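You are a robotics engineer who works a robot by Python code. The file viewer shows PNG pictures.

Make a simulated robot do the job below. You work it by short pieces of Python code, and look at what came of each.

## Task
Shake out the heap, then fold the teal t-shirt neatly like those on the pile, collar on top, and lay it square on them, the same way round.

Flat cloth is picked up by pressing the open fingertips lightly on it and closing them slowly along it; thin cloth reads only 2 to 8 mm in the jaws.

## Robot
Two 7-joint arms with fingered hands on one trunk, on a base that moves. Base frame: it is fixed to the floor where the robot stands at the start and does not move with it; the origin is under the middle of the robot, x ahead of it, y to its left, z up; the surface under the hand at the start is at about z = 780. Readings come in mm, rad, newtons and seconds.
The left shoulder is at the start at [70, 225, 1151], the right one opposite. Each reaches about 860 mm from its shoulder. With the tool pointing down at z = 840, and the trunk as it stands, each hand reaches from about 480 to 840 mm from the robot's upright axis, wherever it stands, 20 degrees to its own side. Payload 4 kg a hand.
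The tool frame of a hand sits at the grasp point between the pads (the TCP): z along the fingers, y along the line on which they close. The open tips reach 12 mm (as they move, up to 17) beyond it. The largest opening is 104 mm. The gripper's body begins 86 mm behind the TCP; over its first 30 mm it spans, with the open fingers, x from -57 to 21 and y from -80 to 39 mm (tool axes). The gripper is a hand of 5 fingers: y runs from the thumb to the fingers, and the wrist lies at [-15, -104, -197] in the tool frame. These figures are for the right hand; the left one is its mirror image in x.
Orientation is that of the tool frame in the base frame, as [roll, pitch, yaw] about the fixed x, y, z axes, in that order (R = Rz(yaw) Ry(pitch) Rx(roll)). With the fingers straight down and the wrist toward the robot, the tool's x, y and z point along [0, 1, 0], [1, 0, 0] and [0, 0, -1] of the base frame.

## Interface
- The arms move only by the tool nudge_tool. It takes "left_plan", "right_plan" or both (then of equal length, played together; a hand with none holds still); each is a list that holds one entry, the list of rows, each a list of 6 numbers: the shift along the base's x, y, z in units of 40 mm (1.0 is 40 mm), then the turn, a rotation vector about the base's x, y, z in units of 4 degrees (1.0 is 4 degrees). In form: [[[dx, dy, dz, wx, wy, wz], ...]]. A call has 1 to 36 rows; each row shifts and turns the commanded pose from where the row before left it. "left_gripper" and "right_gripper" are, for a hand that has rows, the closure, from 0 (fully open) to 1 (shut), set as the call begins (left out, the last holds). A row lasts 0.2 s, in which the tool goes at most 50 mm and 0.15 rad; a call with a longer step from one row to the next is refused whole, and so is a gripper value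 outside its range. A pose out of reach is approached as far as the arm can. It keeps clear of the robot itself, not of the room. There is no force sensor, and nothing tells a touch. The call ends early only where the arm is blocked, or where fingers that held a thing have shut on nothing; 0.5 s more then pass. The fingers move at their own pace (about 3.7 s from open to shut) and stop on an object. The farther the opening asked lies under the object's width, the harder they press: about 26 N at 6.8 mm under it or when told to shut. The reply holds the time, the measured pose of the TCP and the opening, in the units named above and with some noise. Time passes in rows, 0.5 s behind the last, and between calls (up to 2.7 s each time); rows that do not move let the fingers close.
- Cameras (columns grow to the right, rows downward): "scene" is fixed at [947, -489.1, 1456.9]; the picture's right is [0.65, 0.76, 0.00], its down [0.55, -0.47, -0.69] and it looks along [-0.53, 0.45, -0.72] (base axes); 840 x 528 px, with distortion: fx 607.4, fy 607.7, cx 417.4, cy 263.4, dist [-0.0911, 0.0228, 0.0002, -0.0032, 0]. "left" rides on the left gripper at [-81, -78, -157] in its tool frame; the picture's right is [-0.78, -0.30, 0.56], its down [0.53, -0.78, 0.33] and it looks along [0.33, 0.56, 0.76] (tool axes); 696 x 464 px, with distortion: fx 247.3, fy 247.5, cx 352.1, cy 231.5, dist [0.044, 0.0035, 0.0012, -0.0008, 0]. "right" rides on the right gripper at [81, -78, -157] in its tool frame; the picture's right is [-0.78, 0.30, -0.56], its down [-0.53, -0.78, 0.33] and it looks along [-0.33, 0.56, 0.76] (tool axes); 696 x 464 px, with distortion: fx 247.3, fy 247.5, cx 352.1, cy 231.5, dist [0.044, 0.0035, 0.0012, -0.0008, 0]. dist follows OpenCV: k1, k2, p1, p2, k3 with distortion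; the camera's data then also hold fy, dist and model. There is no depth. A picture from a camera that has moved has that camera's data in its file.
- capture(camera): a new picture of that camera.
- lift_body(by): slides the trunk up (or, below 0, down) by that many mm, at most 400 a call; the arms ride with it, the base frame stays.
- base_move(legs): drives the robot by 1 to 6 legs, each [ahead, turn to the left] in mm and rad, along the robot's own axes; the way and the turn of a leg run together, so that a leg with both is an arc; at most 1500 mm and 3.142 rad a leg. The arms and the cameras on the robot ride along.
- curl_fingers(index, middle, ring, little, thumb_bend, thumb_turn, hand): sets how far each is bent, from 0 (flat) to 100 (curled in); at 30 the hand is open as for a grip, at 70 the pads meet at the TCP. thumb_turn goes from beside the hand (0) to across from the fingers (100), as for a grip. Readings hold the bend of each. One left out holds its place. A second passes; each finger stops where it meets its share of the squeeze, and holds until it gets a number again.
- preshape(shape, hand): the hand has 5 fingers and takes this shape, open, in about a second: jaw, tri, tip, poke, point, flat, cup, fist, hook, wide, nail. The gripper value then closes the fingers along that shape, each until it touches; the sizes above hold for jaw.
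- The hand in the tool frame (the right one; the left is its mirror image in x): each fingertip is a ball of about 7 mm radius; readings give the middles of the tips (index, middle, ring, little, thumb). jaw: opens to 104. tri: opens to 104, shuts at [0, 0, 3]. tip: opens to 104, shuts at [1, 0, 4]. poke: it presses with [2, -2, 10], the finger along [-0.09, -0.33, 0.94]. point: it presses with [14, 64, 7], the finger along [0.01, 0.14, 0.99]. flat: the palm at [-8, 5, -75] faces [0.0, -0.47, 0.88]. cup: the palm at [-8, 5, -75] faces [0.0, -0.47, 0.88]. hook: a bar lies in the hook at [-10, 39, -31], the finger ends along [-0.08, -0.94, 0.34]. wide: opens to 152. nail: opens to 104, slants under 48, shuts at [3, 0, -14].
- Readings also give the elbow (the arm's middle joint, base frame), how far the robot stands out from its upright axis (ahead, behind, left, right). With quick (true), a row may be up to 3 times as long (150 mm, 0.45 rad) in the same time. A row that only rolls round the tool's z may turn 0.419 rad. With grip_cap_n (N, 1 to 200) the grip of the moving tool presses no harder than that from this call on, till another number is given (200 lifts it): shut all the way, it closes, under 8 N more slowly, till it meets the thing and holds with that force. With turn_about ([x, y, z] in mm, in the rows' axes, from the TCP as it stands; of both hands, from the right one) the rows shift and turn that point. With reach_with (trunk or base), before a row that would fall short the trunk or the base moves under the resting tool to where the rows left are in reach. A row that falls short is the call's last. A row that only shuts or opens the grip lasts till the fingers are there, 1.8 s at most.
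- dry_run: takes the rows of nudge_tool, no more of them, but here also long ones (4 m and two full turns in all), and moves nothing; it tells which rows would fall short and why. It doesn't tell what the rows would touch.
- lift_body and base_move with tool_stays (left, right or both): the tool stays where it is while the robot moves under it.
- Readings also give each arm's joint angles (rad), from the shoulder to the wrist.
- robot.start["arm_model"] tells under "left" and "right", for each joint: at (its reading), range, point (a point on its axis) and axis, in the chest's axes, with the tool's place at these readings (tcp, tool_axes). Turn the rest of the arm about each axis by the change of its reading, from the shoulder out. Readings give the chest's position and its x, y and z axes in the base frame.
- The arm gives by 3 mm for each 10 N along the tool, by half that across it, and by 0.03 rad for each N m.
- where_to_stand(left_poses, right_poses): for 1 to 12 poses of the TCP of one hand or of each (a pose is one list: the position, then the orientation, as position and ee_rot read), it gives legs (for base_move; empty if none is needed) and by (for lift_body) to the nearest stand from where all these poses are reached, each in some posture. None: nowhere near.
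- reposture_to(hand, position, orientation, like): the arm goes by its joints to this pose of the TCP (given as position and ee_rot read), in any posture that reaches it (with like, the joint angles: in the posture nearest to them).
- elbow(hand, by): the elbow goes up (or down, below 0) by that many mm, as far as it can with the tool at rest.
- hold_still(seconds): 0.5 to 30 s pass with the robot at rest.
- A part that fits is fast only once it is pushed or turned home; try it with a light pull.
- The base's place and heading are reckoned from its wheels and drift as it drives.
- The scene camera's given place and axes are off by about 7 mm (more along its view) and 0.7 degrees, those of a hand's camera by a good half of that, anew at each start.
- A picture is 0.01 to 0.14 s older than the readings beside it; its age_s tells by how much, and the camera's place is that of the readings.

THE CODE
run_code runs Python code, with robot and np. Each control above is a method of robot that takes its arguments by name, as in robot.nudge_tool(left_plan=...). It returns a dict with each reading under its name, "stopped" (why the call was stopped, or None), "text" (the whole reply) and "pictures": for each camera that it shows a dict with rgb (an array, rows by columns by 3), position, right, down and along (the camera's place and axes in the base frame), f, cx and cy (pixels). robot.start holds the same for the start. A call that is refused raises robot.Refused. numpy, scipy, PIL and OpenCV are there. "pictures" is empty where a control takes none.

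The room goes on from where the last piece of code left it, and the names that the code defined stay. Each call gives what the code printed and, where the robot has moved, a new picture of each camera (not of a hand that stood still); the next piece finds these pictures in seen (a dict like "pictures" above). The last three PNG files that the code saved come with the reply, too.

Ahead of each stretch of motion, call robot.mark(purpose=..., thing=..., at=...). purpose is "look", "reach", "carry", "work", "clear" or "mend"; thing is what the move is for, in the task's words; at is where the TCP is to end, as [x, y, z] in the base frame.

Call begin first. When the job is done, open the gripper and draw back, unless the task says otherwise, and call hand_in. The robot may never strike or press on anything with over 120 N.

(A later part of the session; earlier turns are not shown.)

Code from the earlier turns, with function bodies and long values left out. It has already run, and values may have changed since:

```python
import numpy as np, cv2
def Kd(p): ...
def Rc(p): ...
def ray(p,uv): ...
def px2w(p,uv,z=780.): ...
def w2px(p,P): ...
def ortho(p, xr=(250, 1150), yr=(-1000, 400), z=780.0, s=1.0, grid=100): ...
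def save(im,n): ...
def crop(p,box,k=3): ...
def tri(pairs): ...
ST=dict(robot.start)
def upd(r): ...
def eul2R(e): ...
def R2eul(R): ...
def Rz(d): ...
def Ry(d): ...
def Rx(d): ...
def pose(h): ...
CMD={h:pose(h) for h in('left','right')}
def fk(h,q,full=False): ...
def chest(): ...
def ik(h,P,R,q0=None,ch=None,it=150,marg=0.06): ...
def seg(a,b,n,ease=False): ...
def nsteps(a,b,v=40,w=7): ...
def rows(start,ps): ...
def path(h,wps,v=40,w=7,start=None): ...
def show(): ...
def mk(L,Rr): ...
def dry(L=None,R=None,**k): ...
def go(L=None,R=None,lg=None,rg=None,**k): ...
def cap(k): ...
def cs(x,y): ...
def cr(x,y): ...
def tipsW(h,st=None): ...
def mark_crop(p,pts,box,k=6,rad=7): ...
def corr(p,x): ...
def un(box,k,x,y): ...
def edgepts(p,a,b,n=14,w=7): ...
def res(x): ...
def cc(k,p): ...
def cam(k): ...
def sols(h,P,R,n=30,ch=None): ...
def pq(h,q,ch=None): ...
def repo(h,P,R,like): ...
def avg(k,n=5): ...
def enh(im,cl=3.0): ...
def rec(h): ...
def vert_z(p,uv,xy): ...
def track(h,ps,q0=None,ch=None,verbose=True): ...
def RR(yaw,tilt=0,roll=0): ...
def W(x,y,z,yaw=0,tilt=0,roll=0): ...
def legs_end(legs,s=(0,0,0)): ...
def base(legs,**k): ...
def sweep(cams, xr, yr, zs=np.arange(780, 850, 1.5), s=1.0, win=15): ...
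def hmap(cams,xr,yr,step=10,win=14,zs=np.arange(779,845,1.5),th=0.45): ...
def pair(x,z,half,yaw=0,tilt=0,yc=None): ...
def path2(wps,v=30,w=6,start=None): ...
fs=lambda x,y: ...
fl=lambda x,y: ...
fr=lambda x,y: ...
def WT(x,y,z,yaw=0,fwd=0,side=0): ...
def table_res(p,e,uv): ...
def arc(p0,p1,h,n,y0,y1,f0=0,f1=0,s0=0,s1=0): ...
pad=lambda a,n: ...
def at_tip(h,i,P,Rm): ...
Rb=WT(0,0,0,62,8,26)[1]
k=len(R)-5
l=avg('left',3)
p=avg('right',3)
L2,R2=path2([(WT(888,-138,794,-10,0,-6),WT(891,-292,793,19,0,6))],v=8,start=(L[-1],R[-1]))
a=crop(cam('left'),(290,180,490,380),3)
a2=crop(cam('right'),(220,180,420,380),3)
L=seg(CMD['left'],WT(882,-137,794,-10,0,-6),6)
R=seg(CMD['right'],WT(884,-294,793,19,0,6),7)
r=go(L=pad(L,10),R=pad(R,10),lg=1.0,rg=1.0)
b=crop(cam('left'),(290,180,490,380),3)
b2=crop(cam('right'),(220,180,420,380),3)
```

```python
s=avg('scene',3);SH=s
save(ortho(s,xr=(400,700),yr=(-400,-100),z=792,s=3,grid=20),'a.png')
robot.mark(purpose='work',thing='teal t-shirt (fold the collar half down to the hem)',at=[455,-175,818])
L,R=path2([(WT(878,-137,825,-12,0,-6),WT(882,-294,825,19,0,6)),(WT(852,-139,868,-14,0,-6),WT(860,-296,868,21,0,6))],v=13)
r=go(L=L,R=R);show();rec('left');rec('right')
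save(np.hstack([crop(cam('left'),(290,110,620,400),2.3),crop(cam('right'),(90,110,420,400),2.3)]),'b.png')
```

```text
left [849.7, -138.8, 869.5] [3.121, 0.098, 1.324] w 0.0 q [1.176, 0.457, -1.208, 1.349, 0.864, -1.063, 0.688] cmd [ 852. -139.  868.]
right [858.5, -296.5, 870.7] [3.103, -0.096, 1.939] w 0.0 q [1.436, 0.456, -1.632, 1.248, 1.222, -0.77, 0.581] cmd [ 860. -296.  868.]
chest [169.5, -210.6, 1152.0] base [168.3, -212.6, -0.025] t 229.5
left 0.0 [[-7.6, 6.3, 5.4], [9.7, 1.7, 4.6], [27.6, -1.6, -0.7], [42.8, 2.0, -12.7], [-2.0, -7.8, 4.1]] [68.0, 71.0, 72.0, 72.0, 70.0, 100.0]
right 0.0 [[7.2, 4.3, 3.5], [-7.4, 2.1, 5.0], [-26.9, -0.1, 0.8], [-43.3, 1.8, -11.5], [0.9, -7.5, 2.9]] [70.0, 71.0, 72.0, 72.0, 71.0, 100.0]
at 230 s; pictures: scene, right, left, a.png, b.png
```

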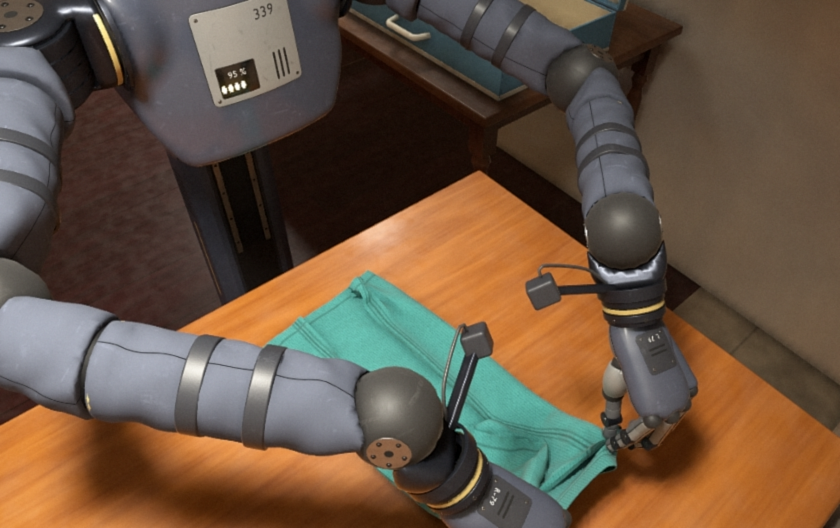

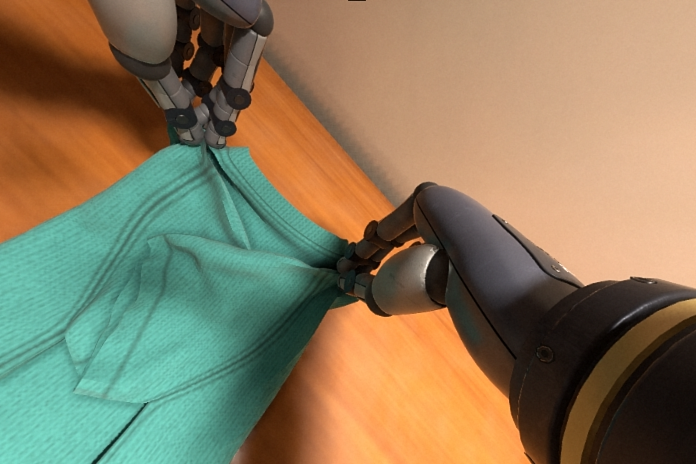

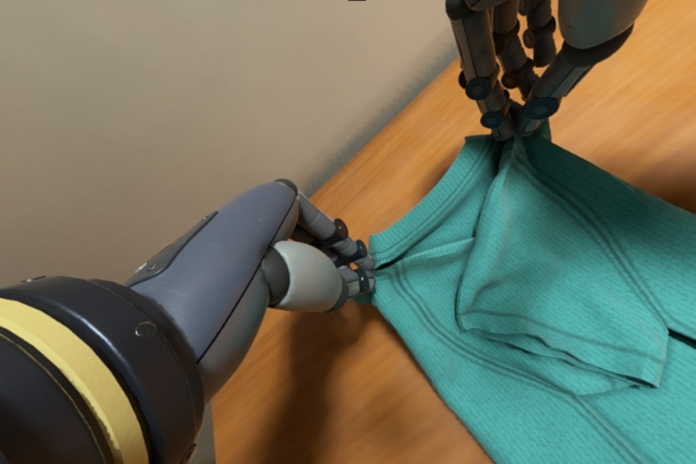

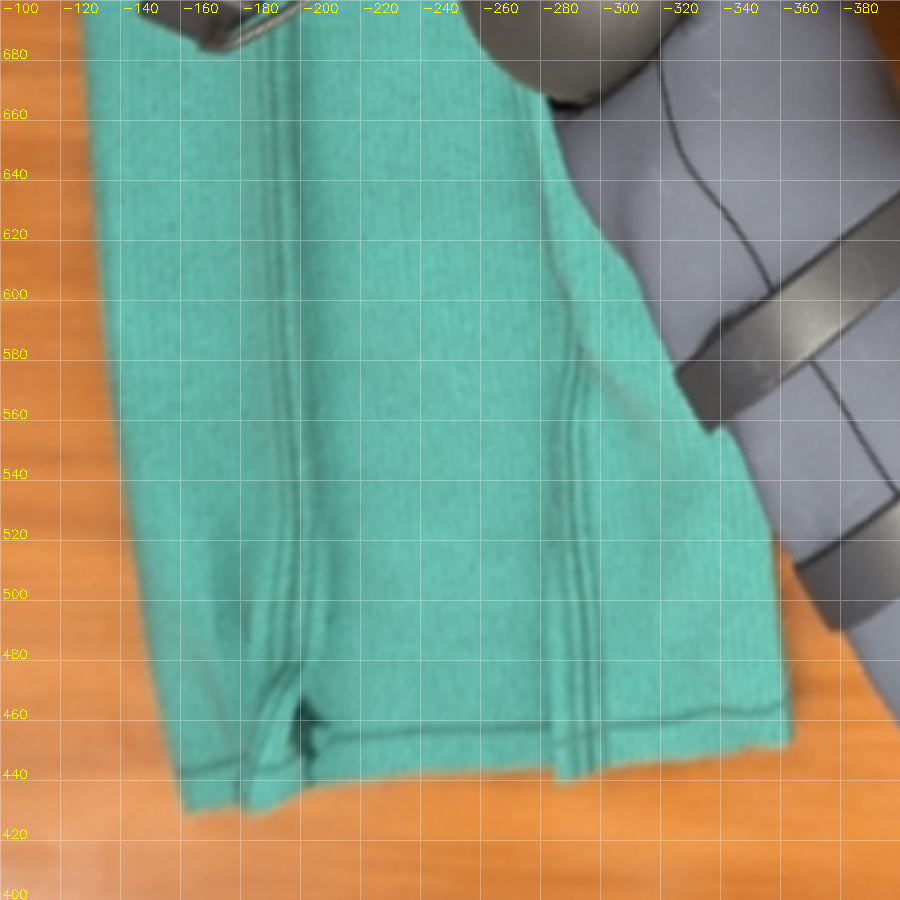

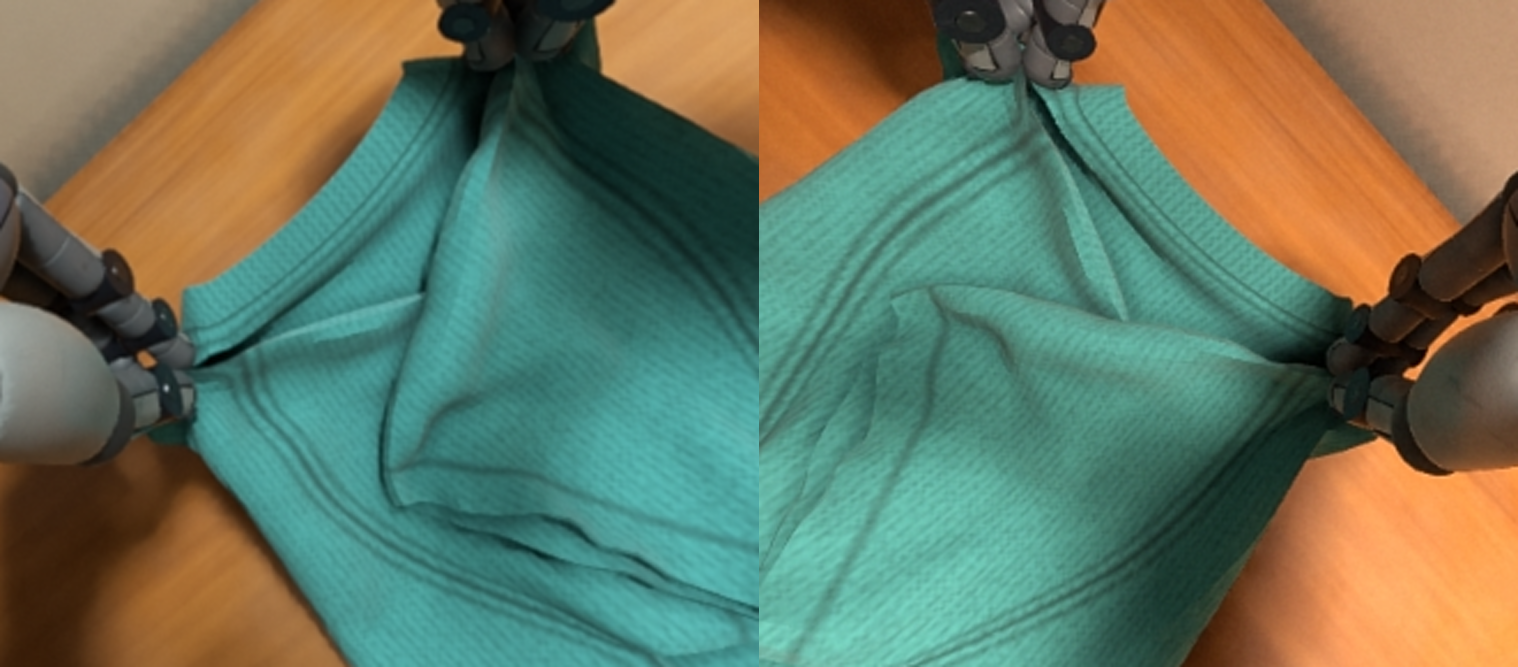

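```python
def duo(x,y,z,ang,half=79,yaw=18,fwd=0,roll=6):
    d=np.array([-np.sin(np.radians(ang)),np.cos(np.radians(ang)),0])*half;c=np.array([x,y,z],float)
    return (c+d,Rz(ang)@WT(0,0,0,-yaw,fwd,-roll)[1]),(c-d,Rz(ang)@WT(0,0,0,yaw,fwd,roll)[1])
L,R=path2([duo(800,-224,918,4,yaw=19,fwd=3),duo(735,-238,948,6,yaw=20,fwd=8)],v=18)
r=go(L=L,R=R)
r=base([[-160,0]]);show()
L,R=path2([duo(510,-253,895,6,yaw=23,fwd=16),duo(470,-258,845,6,yaw=25,fwd=20),duo(458,-259,828,6,yaw=25,fwd=20)],v=16)
r=robot.dry_run(**mk(L,R));print(r['text'][:300])
save(ortho(cam('scene'),xr=(380,800),yr=(-420,-60),z=795,s=2,grid=50),'a.png')
```

```text
left [565.9, -158.4, 948.7] [2.974, 0.05, 1.329] w 0.0 q [1.178, 0.616, -1.194, 2.021, 0.642, -1.396, 1.086] cmd [ 565.9 -158.4  948.7]
right [581.1, -316.7, 950.0] [2.976, -0.053, 2.014] w 0.0 q [1.541, 0.808, -1.607, 1.932, 0.969, -0.89, 0.894] cmd [ 581.1 -316.7  950. ]
chest [10.1, -206.5, 1150.4] base [9.0, -203.8, -0.027] t 234.1
every row is in reach
left fingertips at the last pose, as now bent (base frame): [[453.0, -190.0, 825.0], [455.0, -172.0, 825.0], [456.0, -154.0, 829.0], [459.0, -139.0, 842.0], [443.0, -180.0, 822.0]]
right fingertips at the last pose, as now bent (base frame): [[466.0, -329.0, 825.0], [472.0, -34
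at 234 s; pictures: scene, right, left, a.png
```

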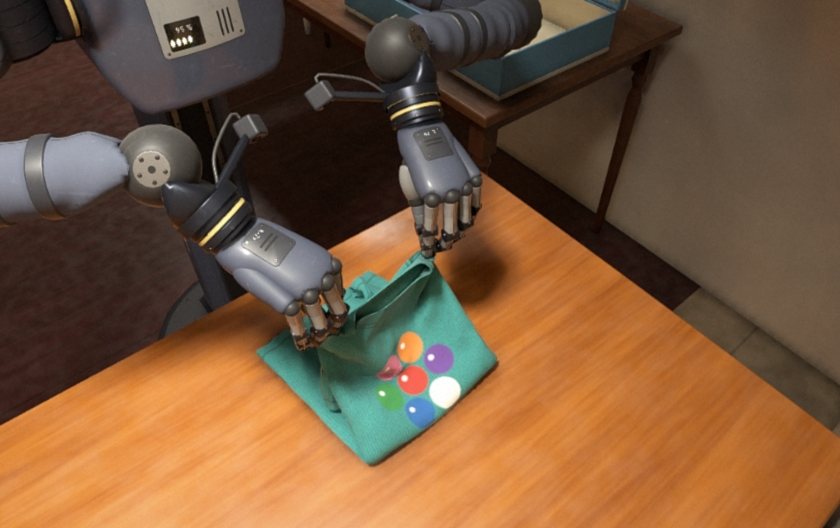

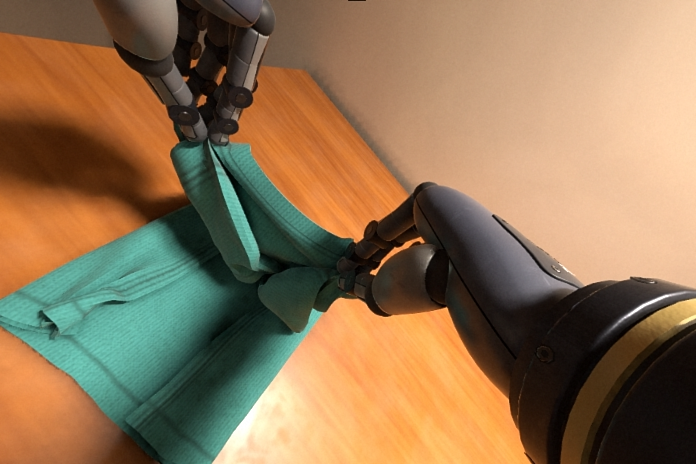

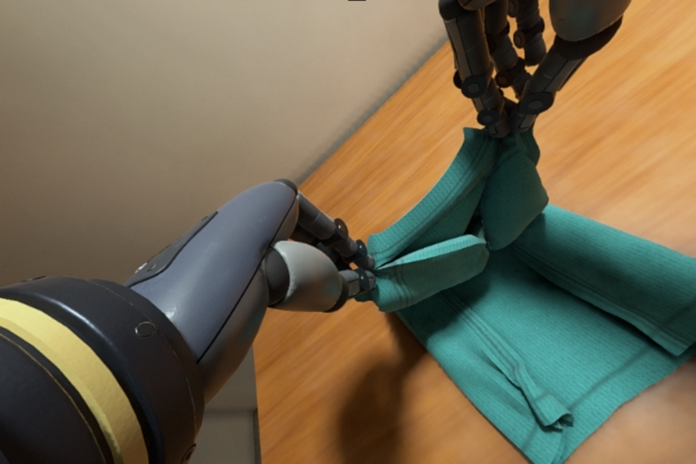

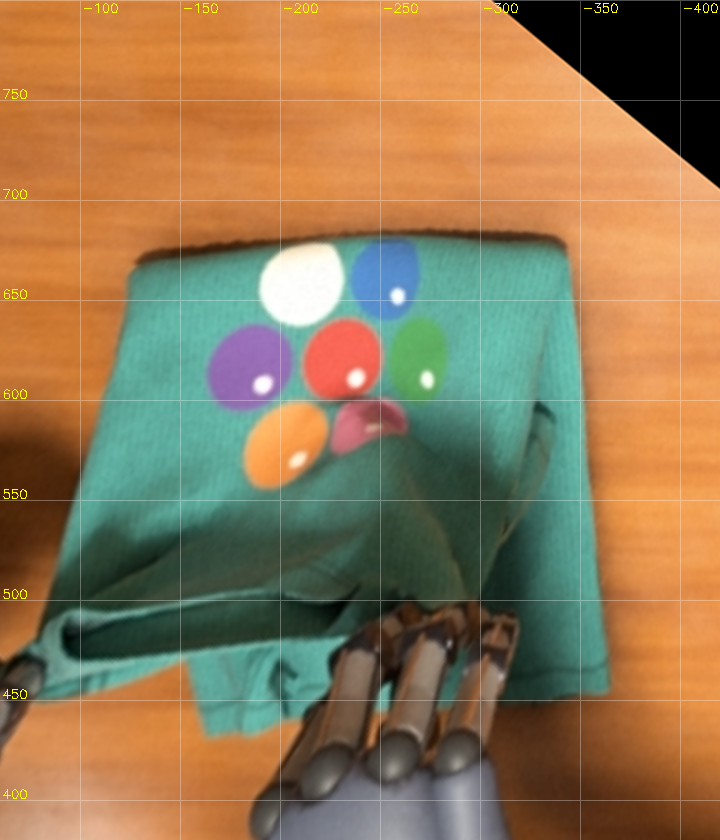

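```python
show()
print(rec('left')); print(rec('right'))
ps=avg('scene',3); pl=avg('left',3); pr=avg('right',3)
save(crop(ps,(250,120,650,450),3),'s.png')
save(pl['rgb'],'l.png'); save(pr['rgb'],'r.png')
import inspect
```

```text
left [565.9, -158.4, 948.7] [2.974, 0.05, 1.329] w 0.0 q [1.178, 0.616, -1.194, 2.021, 0.642, -1.396, 1.086] cmd [ 565.9 -158.4  948.7]
right [581.1, -316.7, 950.0] [2.976, -0.053, 2.014] w 0.0 q [1.541, 0.808, -1.607, 1.932, 0.969, -0.89, 0.894] cmd [ 581.1 -316.7  950. ]
chest [10.1, -206.5, 1150.4] base [9.0, -203.8, -0.027] t 234.1
left 0.0 [[-7.6, 6.3, 5.4], [9.7, 1.7, 4.6], [27.6, -1.6, -0.7], [42.8, 2.0, -12.7], [-2.0, -7.8, 4.1]] [67.0, 71.0, 72.0, 72.0, 70.0, 100.0]
None
right 0.0 [[7.2, 4.3, 3.5], [-7.4, 2.1, 5.0], [-26.9, -0.1, 0.8], [-43.3, 1.8, -11.5], [1.2, -5.8, 3.0]] [70.0, 71.0, 72.0, 72.0, 71.0, 100.0]
None
at 235 s; pictures: s.png, l.png, r.png
```

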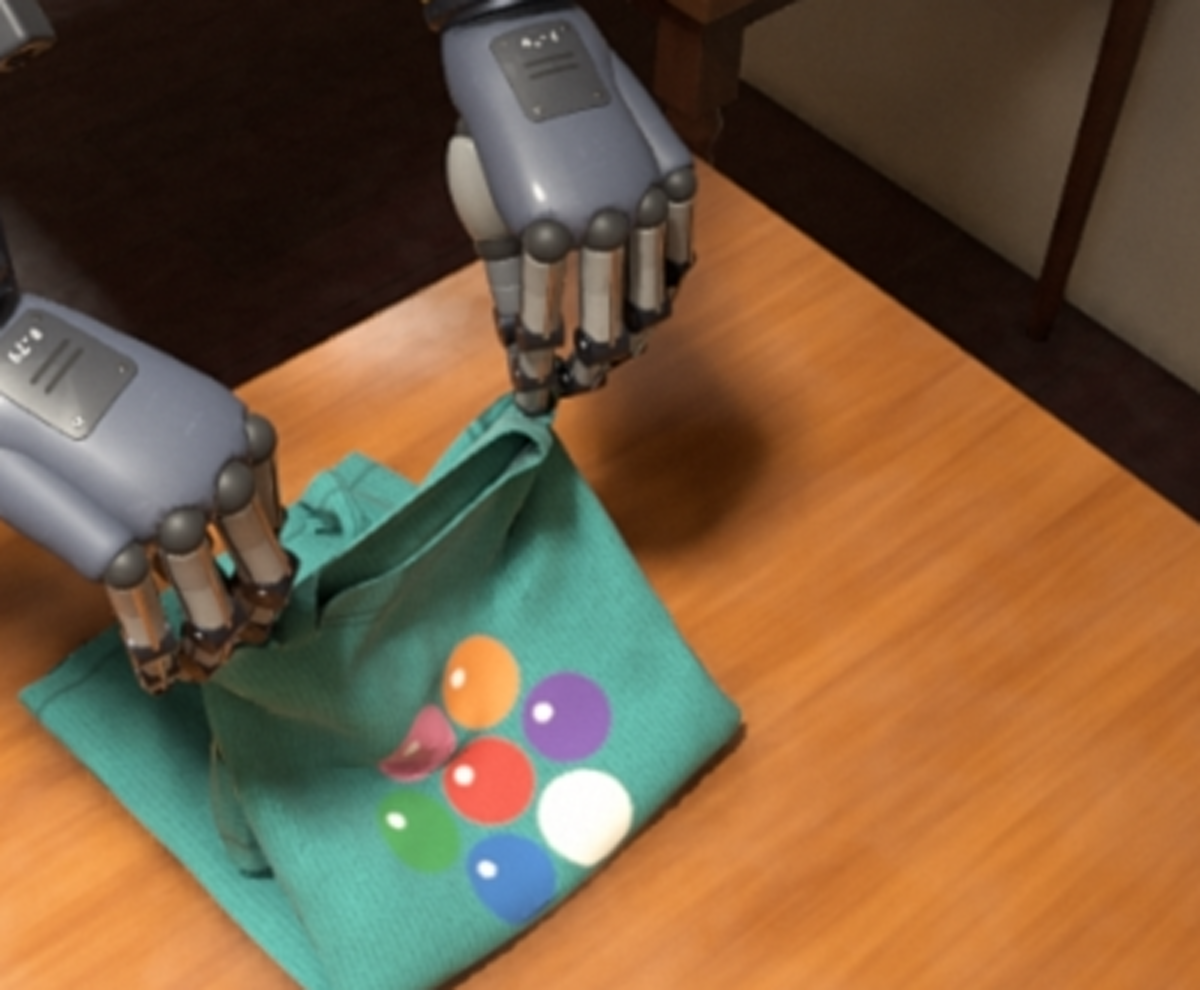

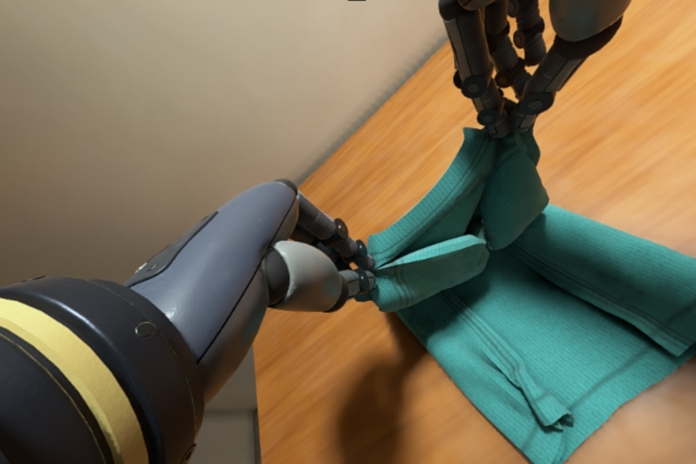

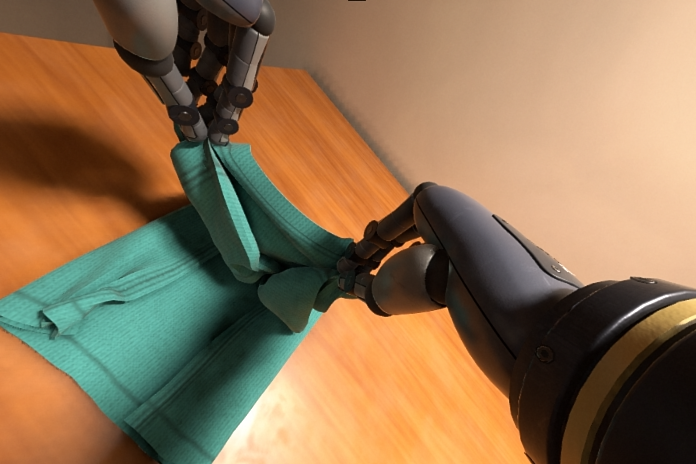

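```python
L,R=path2([duo(510,-254,897,6,half=81,yaw=23,fwd=16),duo(478,-259,856,6,half=82,yaw=25,fwd=20)],v=16)
d=robot.dry_run(**mk(L,R)); print(d['text'][:300])
robot.mark(purpose='work',thing='teal t-shirt: fold collar half down to the hem',at=[487,-340,856])
r=go(L,R); show()
ps=avg('scene',3); pl=avg('left',3); pr=avg('right',3)
save(crop(ps,(200,150,600,500),3),'s.png')
save(pl['rgb'],'l.png'); save(pr['rgb'],'r.png')
```

```text
every row is in reach
left fingertips at the last pose, as now bent (base frame): [[473.0, -187.0, 854.0], [475.0, -169.0, 853.0], [476.0, -151.0, 858.0], [479.0, -136.0, 871.0], [463.0, -177.0, 850.0]]
right fingertips at the last pose, as now bent (base frame): [[487.0, -332.0, 854.0], [493.0, -34
left [468.5, -177.3, 856.6] [2.781, -0.052, 1.268] w 0.0 q [0.901, 0.63, -1.464, 2.288, -0.012, -1.449, 1.288] cmd [ 469.4 -177.4  856. ]
right [485.9, -340.5, 857.1] [2.782, 0.051, 2.089] w 0.0 q [1.147, 1.042, -1.648, 2.269, 0.15, -0.798, 1.206] cmd [ 486.6 -340.6  856. ]
chest [9.2, -206.5, 1150.6] base [9.1, -203.8, -0.027] t 237.2
at 238 s; pictures: scene, right, left, s.png, l.png, r.png
```

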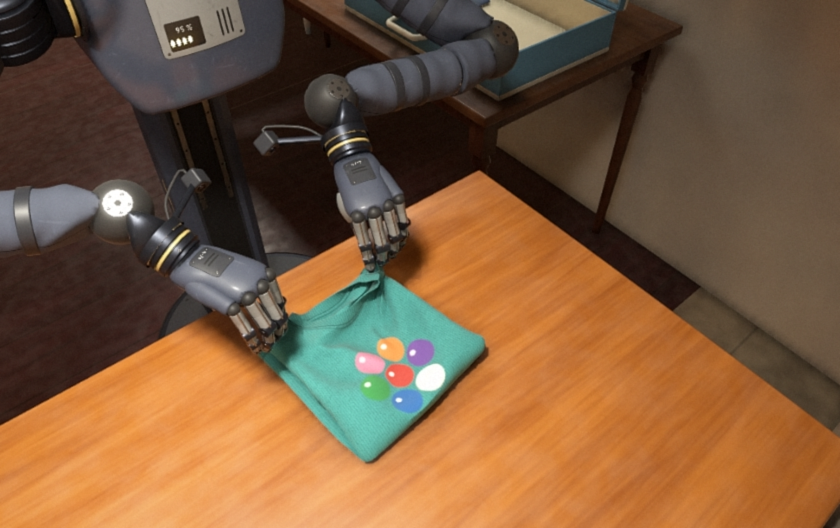

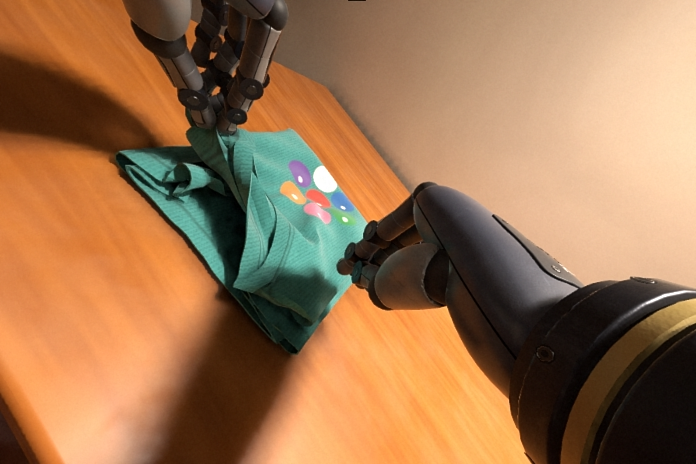

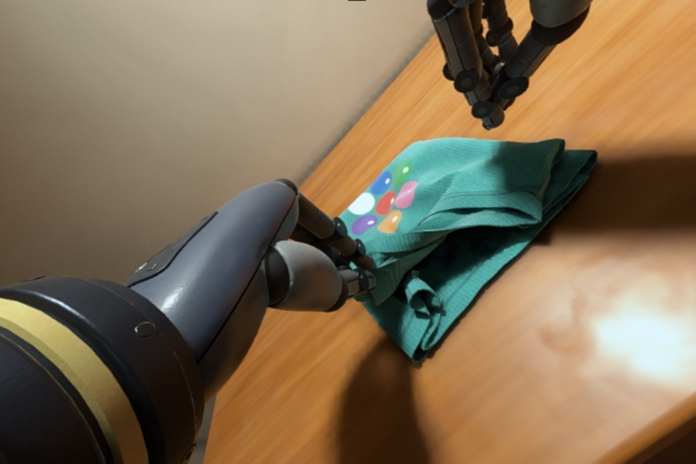

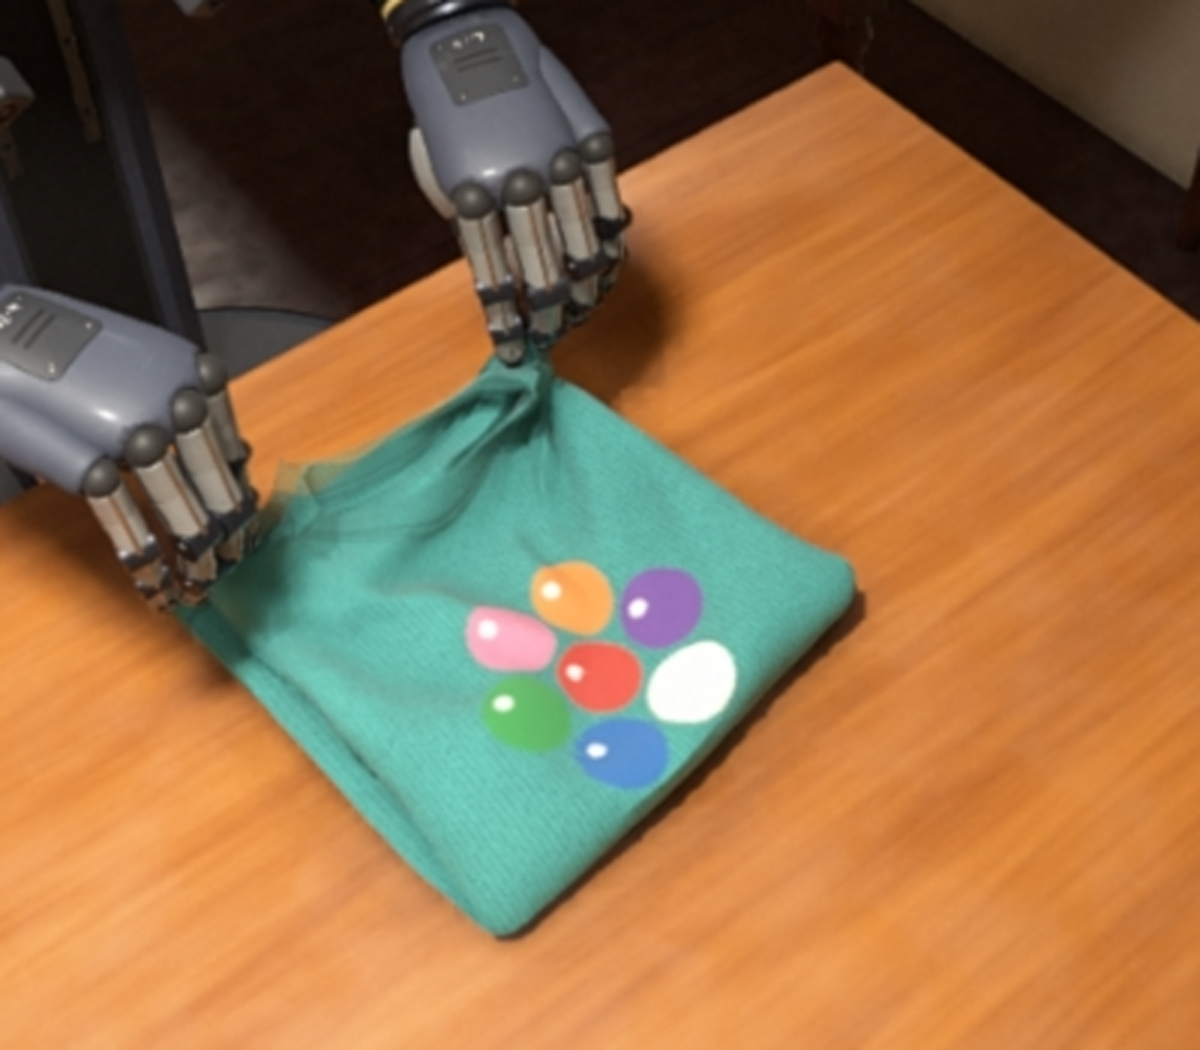

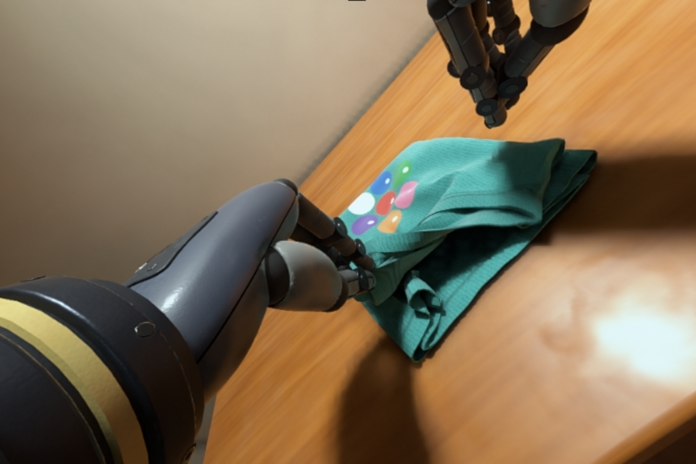

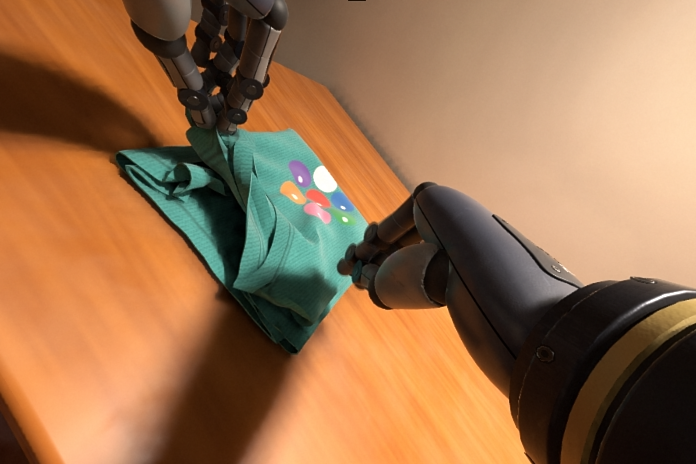

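```python
print(rec('left')); print(rec('right'))
ps=avg('scene',4); pl=avg('left',4); pr=avg('right',4)
o=np.hstack([ortho(p,(400,740),(-420,-80),z=800,s=2,grid=50) for p in (ps,pl,pr)])
save(o,'o.png')
save(crop(pl,(320,110,620,380),4),'l.png'); save(crop(pr,(100,100,400,370),4),'r.png')
```

```text
left 0.0 [[-6.9, 6.5, 5.3], [9.7, 1.7, 4.6], [27.6, -1.6, -0.7], [42.8, 2.0, -12.7], [-2.0, -5.8, 4.2]] [67.0, 71.0, 72.0, 72.0, 70.0, 100.0]
None
right 0.0 [[7.2, 3.6, 4.7], [-12.9, 1.7, 3.9], [-26.9, -0.1, 0.8], [-43.3, 1.8, -11.5], [-0.2, -1.4, 0.3]] [69.0, 71.0, 72.0, 72.0, 73.0, 100.0]
None
at 239 s; pictures: l.png, r.png
```

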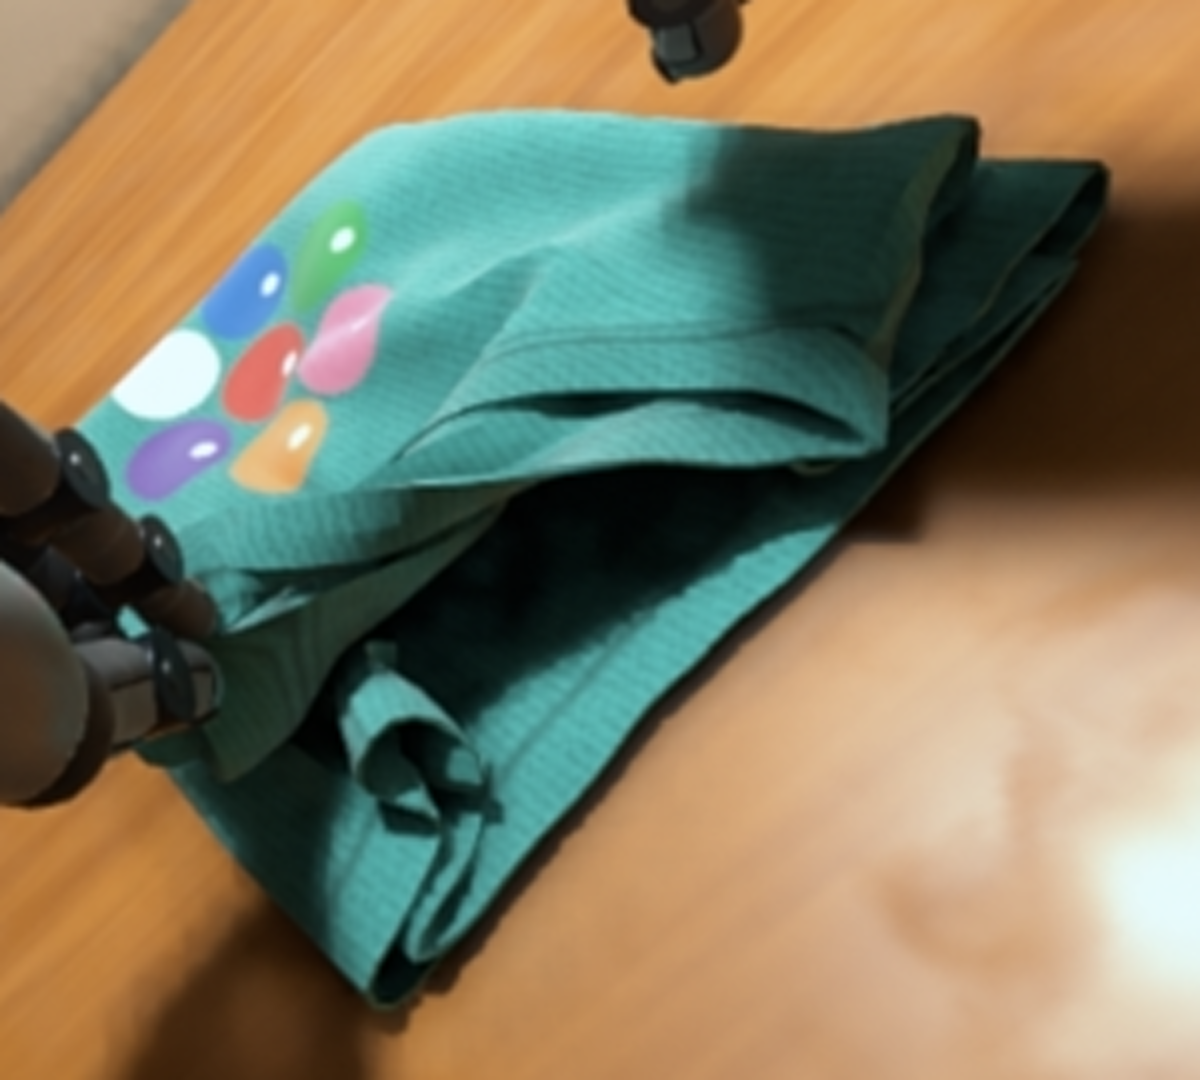

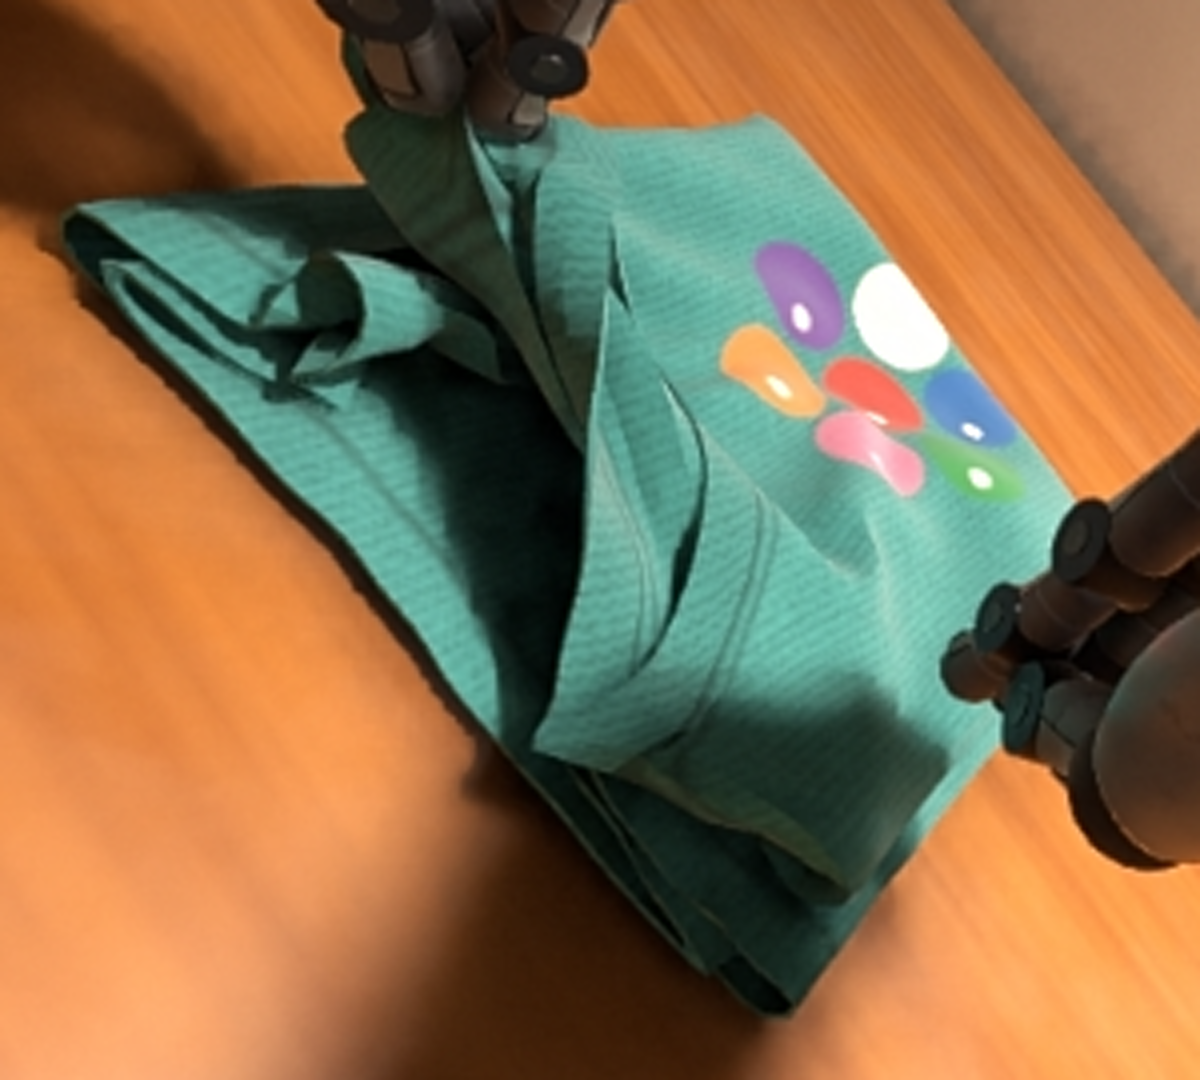

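```python
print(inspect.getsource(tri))
def Lp(x,y): return (320+x/4,110+y/4)
def Rp(x,y): return (100+x/4,100+y/4)
feat={'hemL':((385,1005),(68,235)),'hemR':((1105,185),(785,1015)),'shR':((975,122),(852,885)),'neckR':((885,447),(537,747)),'collarR':((880,365),(622,765)),
'orange':((300,437),(778,388)),'purple':((203,450),(802,317)),'green':((343,238),(980,477)),'blue':((270,285),(973,430))}
for k,(a,b) in feat.items():
    print(k,tri([pl,pr],[Lp(*a),Rp(*b)]))
save(o,'o.png')
```

```text
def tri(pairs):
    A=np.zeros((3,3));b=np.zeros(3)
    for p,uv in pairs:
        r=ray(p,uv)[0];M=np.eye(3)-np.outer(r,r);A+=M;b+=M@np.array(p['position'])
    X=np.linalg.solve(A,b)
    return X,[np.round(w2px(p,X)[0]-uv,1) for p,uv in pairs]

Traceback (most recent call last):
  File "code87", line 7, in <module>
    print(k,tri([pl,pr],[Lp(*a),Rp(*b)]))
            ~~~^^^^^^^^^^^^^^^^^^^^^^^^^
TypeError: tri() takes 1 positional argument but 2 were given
at 239 s; pictures: none, as the robot has not moved
```

```python
for k,(a,b) in feat.items():
    X,e=tri([(pl,Lp(*a)),(pr,Rp(*b))]); print(k,np.round(X),e)
save(o,'o2.png')
```

```text
hemL [ 433. -159.  787.] [array([0.5, 0.5]), array([ 0.7, -0.2])]
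hemR [ 460. -363.  783.] [array([0., 0.]), array([ 0., -0.])]
shR [ 466. -350.  814.] [array([-1. , -0.5]), array([-0.7,  0.6])]
neckR [ 438. -293.  801.] [array([-0., -0.]), array([-0.,  0.])]
collarR [ 447. -305.  805.] [array([0.3, 0.1]), array([ 0.2, -0.2])]
orange [ 562. -231.  802.] [array([-0.2, -0.1]), array([-0.2,  0.1])]
purple [ 594. -208.  804.] [array([-0.3, -0.3]), array([-0.3,  0.3])]
green [ 601. -285.  816.] [array([-0.3, -0.3]), array([-0.3,  0.2])]
blue [ 639. -265.  803.] [array([-0.4, -0.4]), array([-0.4,  0.4])]
at 239 s; pictures: none, as the robot has not moved
```

```python
for n,p in (('a',ps),('b',pl),('c',pr)):
    save(ortho(p,(400,740),(-420,-80),z=803,s=2.5,grid=50),n+'.png')
```

```text
at 239 s; pictures: a.png, b.png, c.png
```

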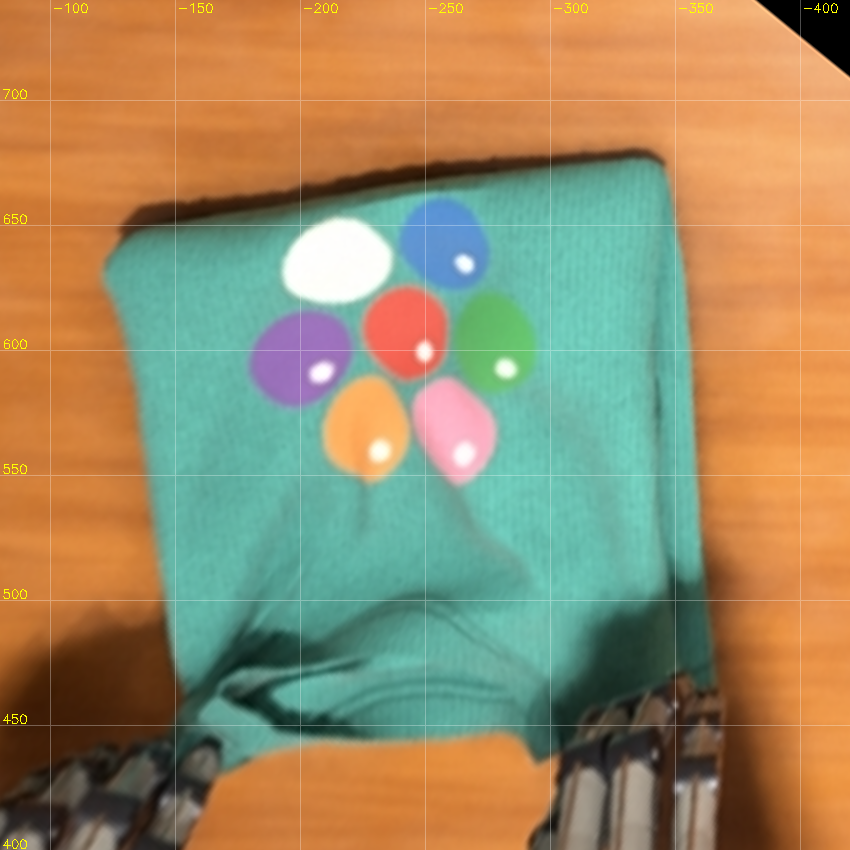

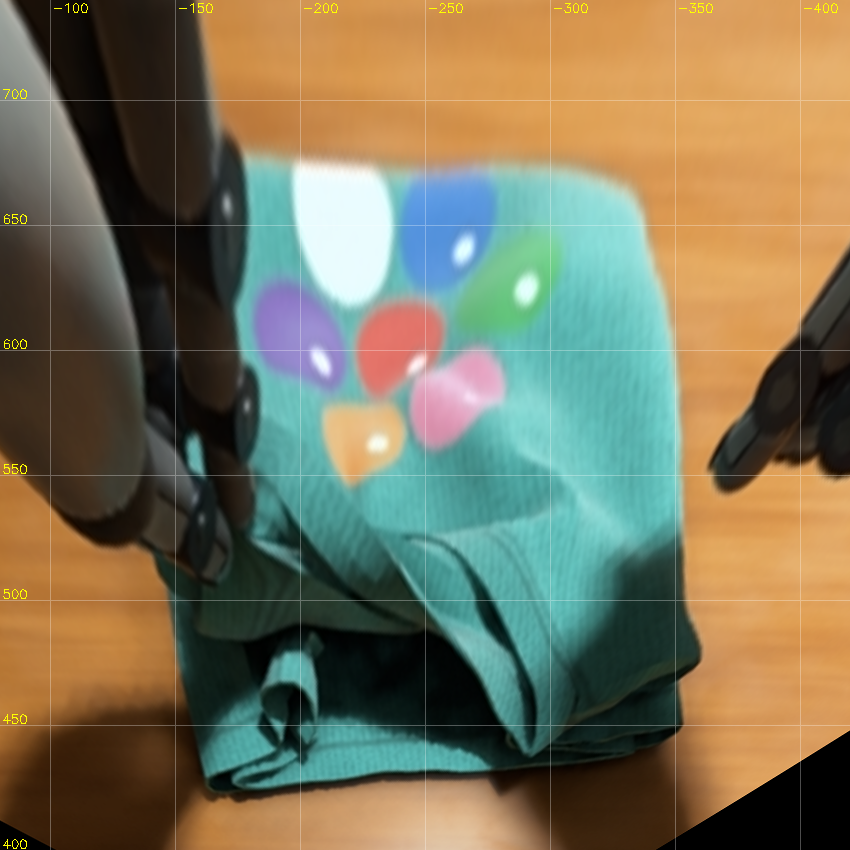

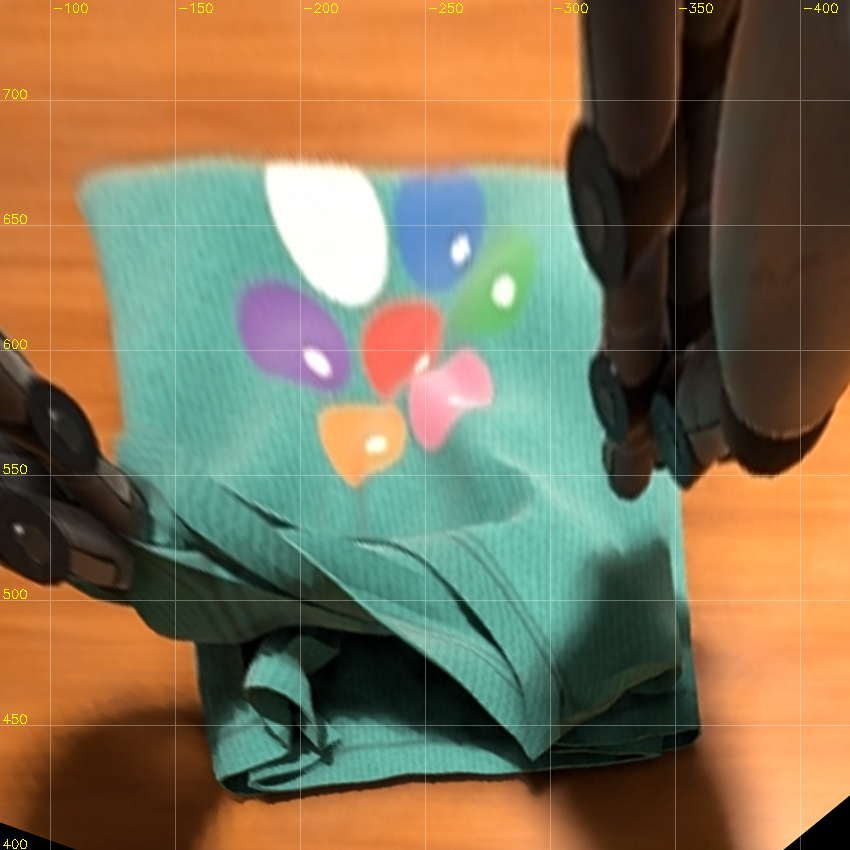

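```python
Rl=CMD['left'][1]
p1=(np.array([452,-173,836.]),Rl); p2=(np.array([446,-172,826.]),Rl)
L=path('left',[p1,p2],v=10)
robot.mark(purpose='work',thing='teal t-shirt: lay left shoulder corner on the hem',at=[446,-172,826])
r=go(L=L); show(); print(rec('left'))
ps=avg('scene',3); pl=avg('left',3); pr=avg('right',3)
save(ortho(ps,(400,740),(-420,-80),z=803,s=2.5,grid=50),'a.png')
save(crop(pl,(320,110,620,380),4),'l.png'); save(crop(pr,(100,100,400,370),4),'r.png')
```

```text
left [445.5, -172.3, 827.0] [2.781, -0.052, 1.268] w 0.0 q [0.815, 0.649, -1.518, 2.299, -0.136, -1.436, 1.325] cmd [ 446. -172.  826.]
right [485.9, -340.5, 856.8] [2.782, 0.049, 2.09] w 0.5 q [1.147, 1.04, -1.649, 2.267, 0.152, -0.796, 1.206] cmd [ 486.6 -340.6  856. ]
chest [9.2, -206.5, 1150.6] base [9.1, -203.8, -0.027] t 240.2
left 0.0 [[-6.9, 6.5, 5.3], [9.7, 1.7, 4.6], [27.6, -1.6, -0.7], [42.8, 2.0, -12.7], [-2.0, -5.8, 4.2]] [67.0, 71.0, 72.0, 72.0, 70.0, 100.0]
None
at 240 s; pictures: scene, left, a.png, l.png, r.png
```

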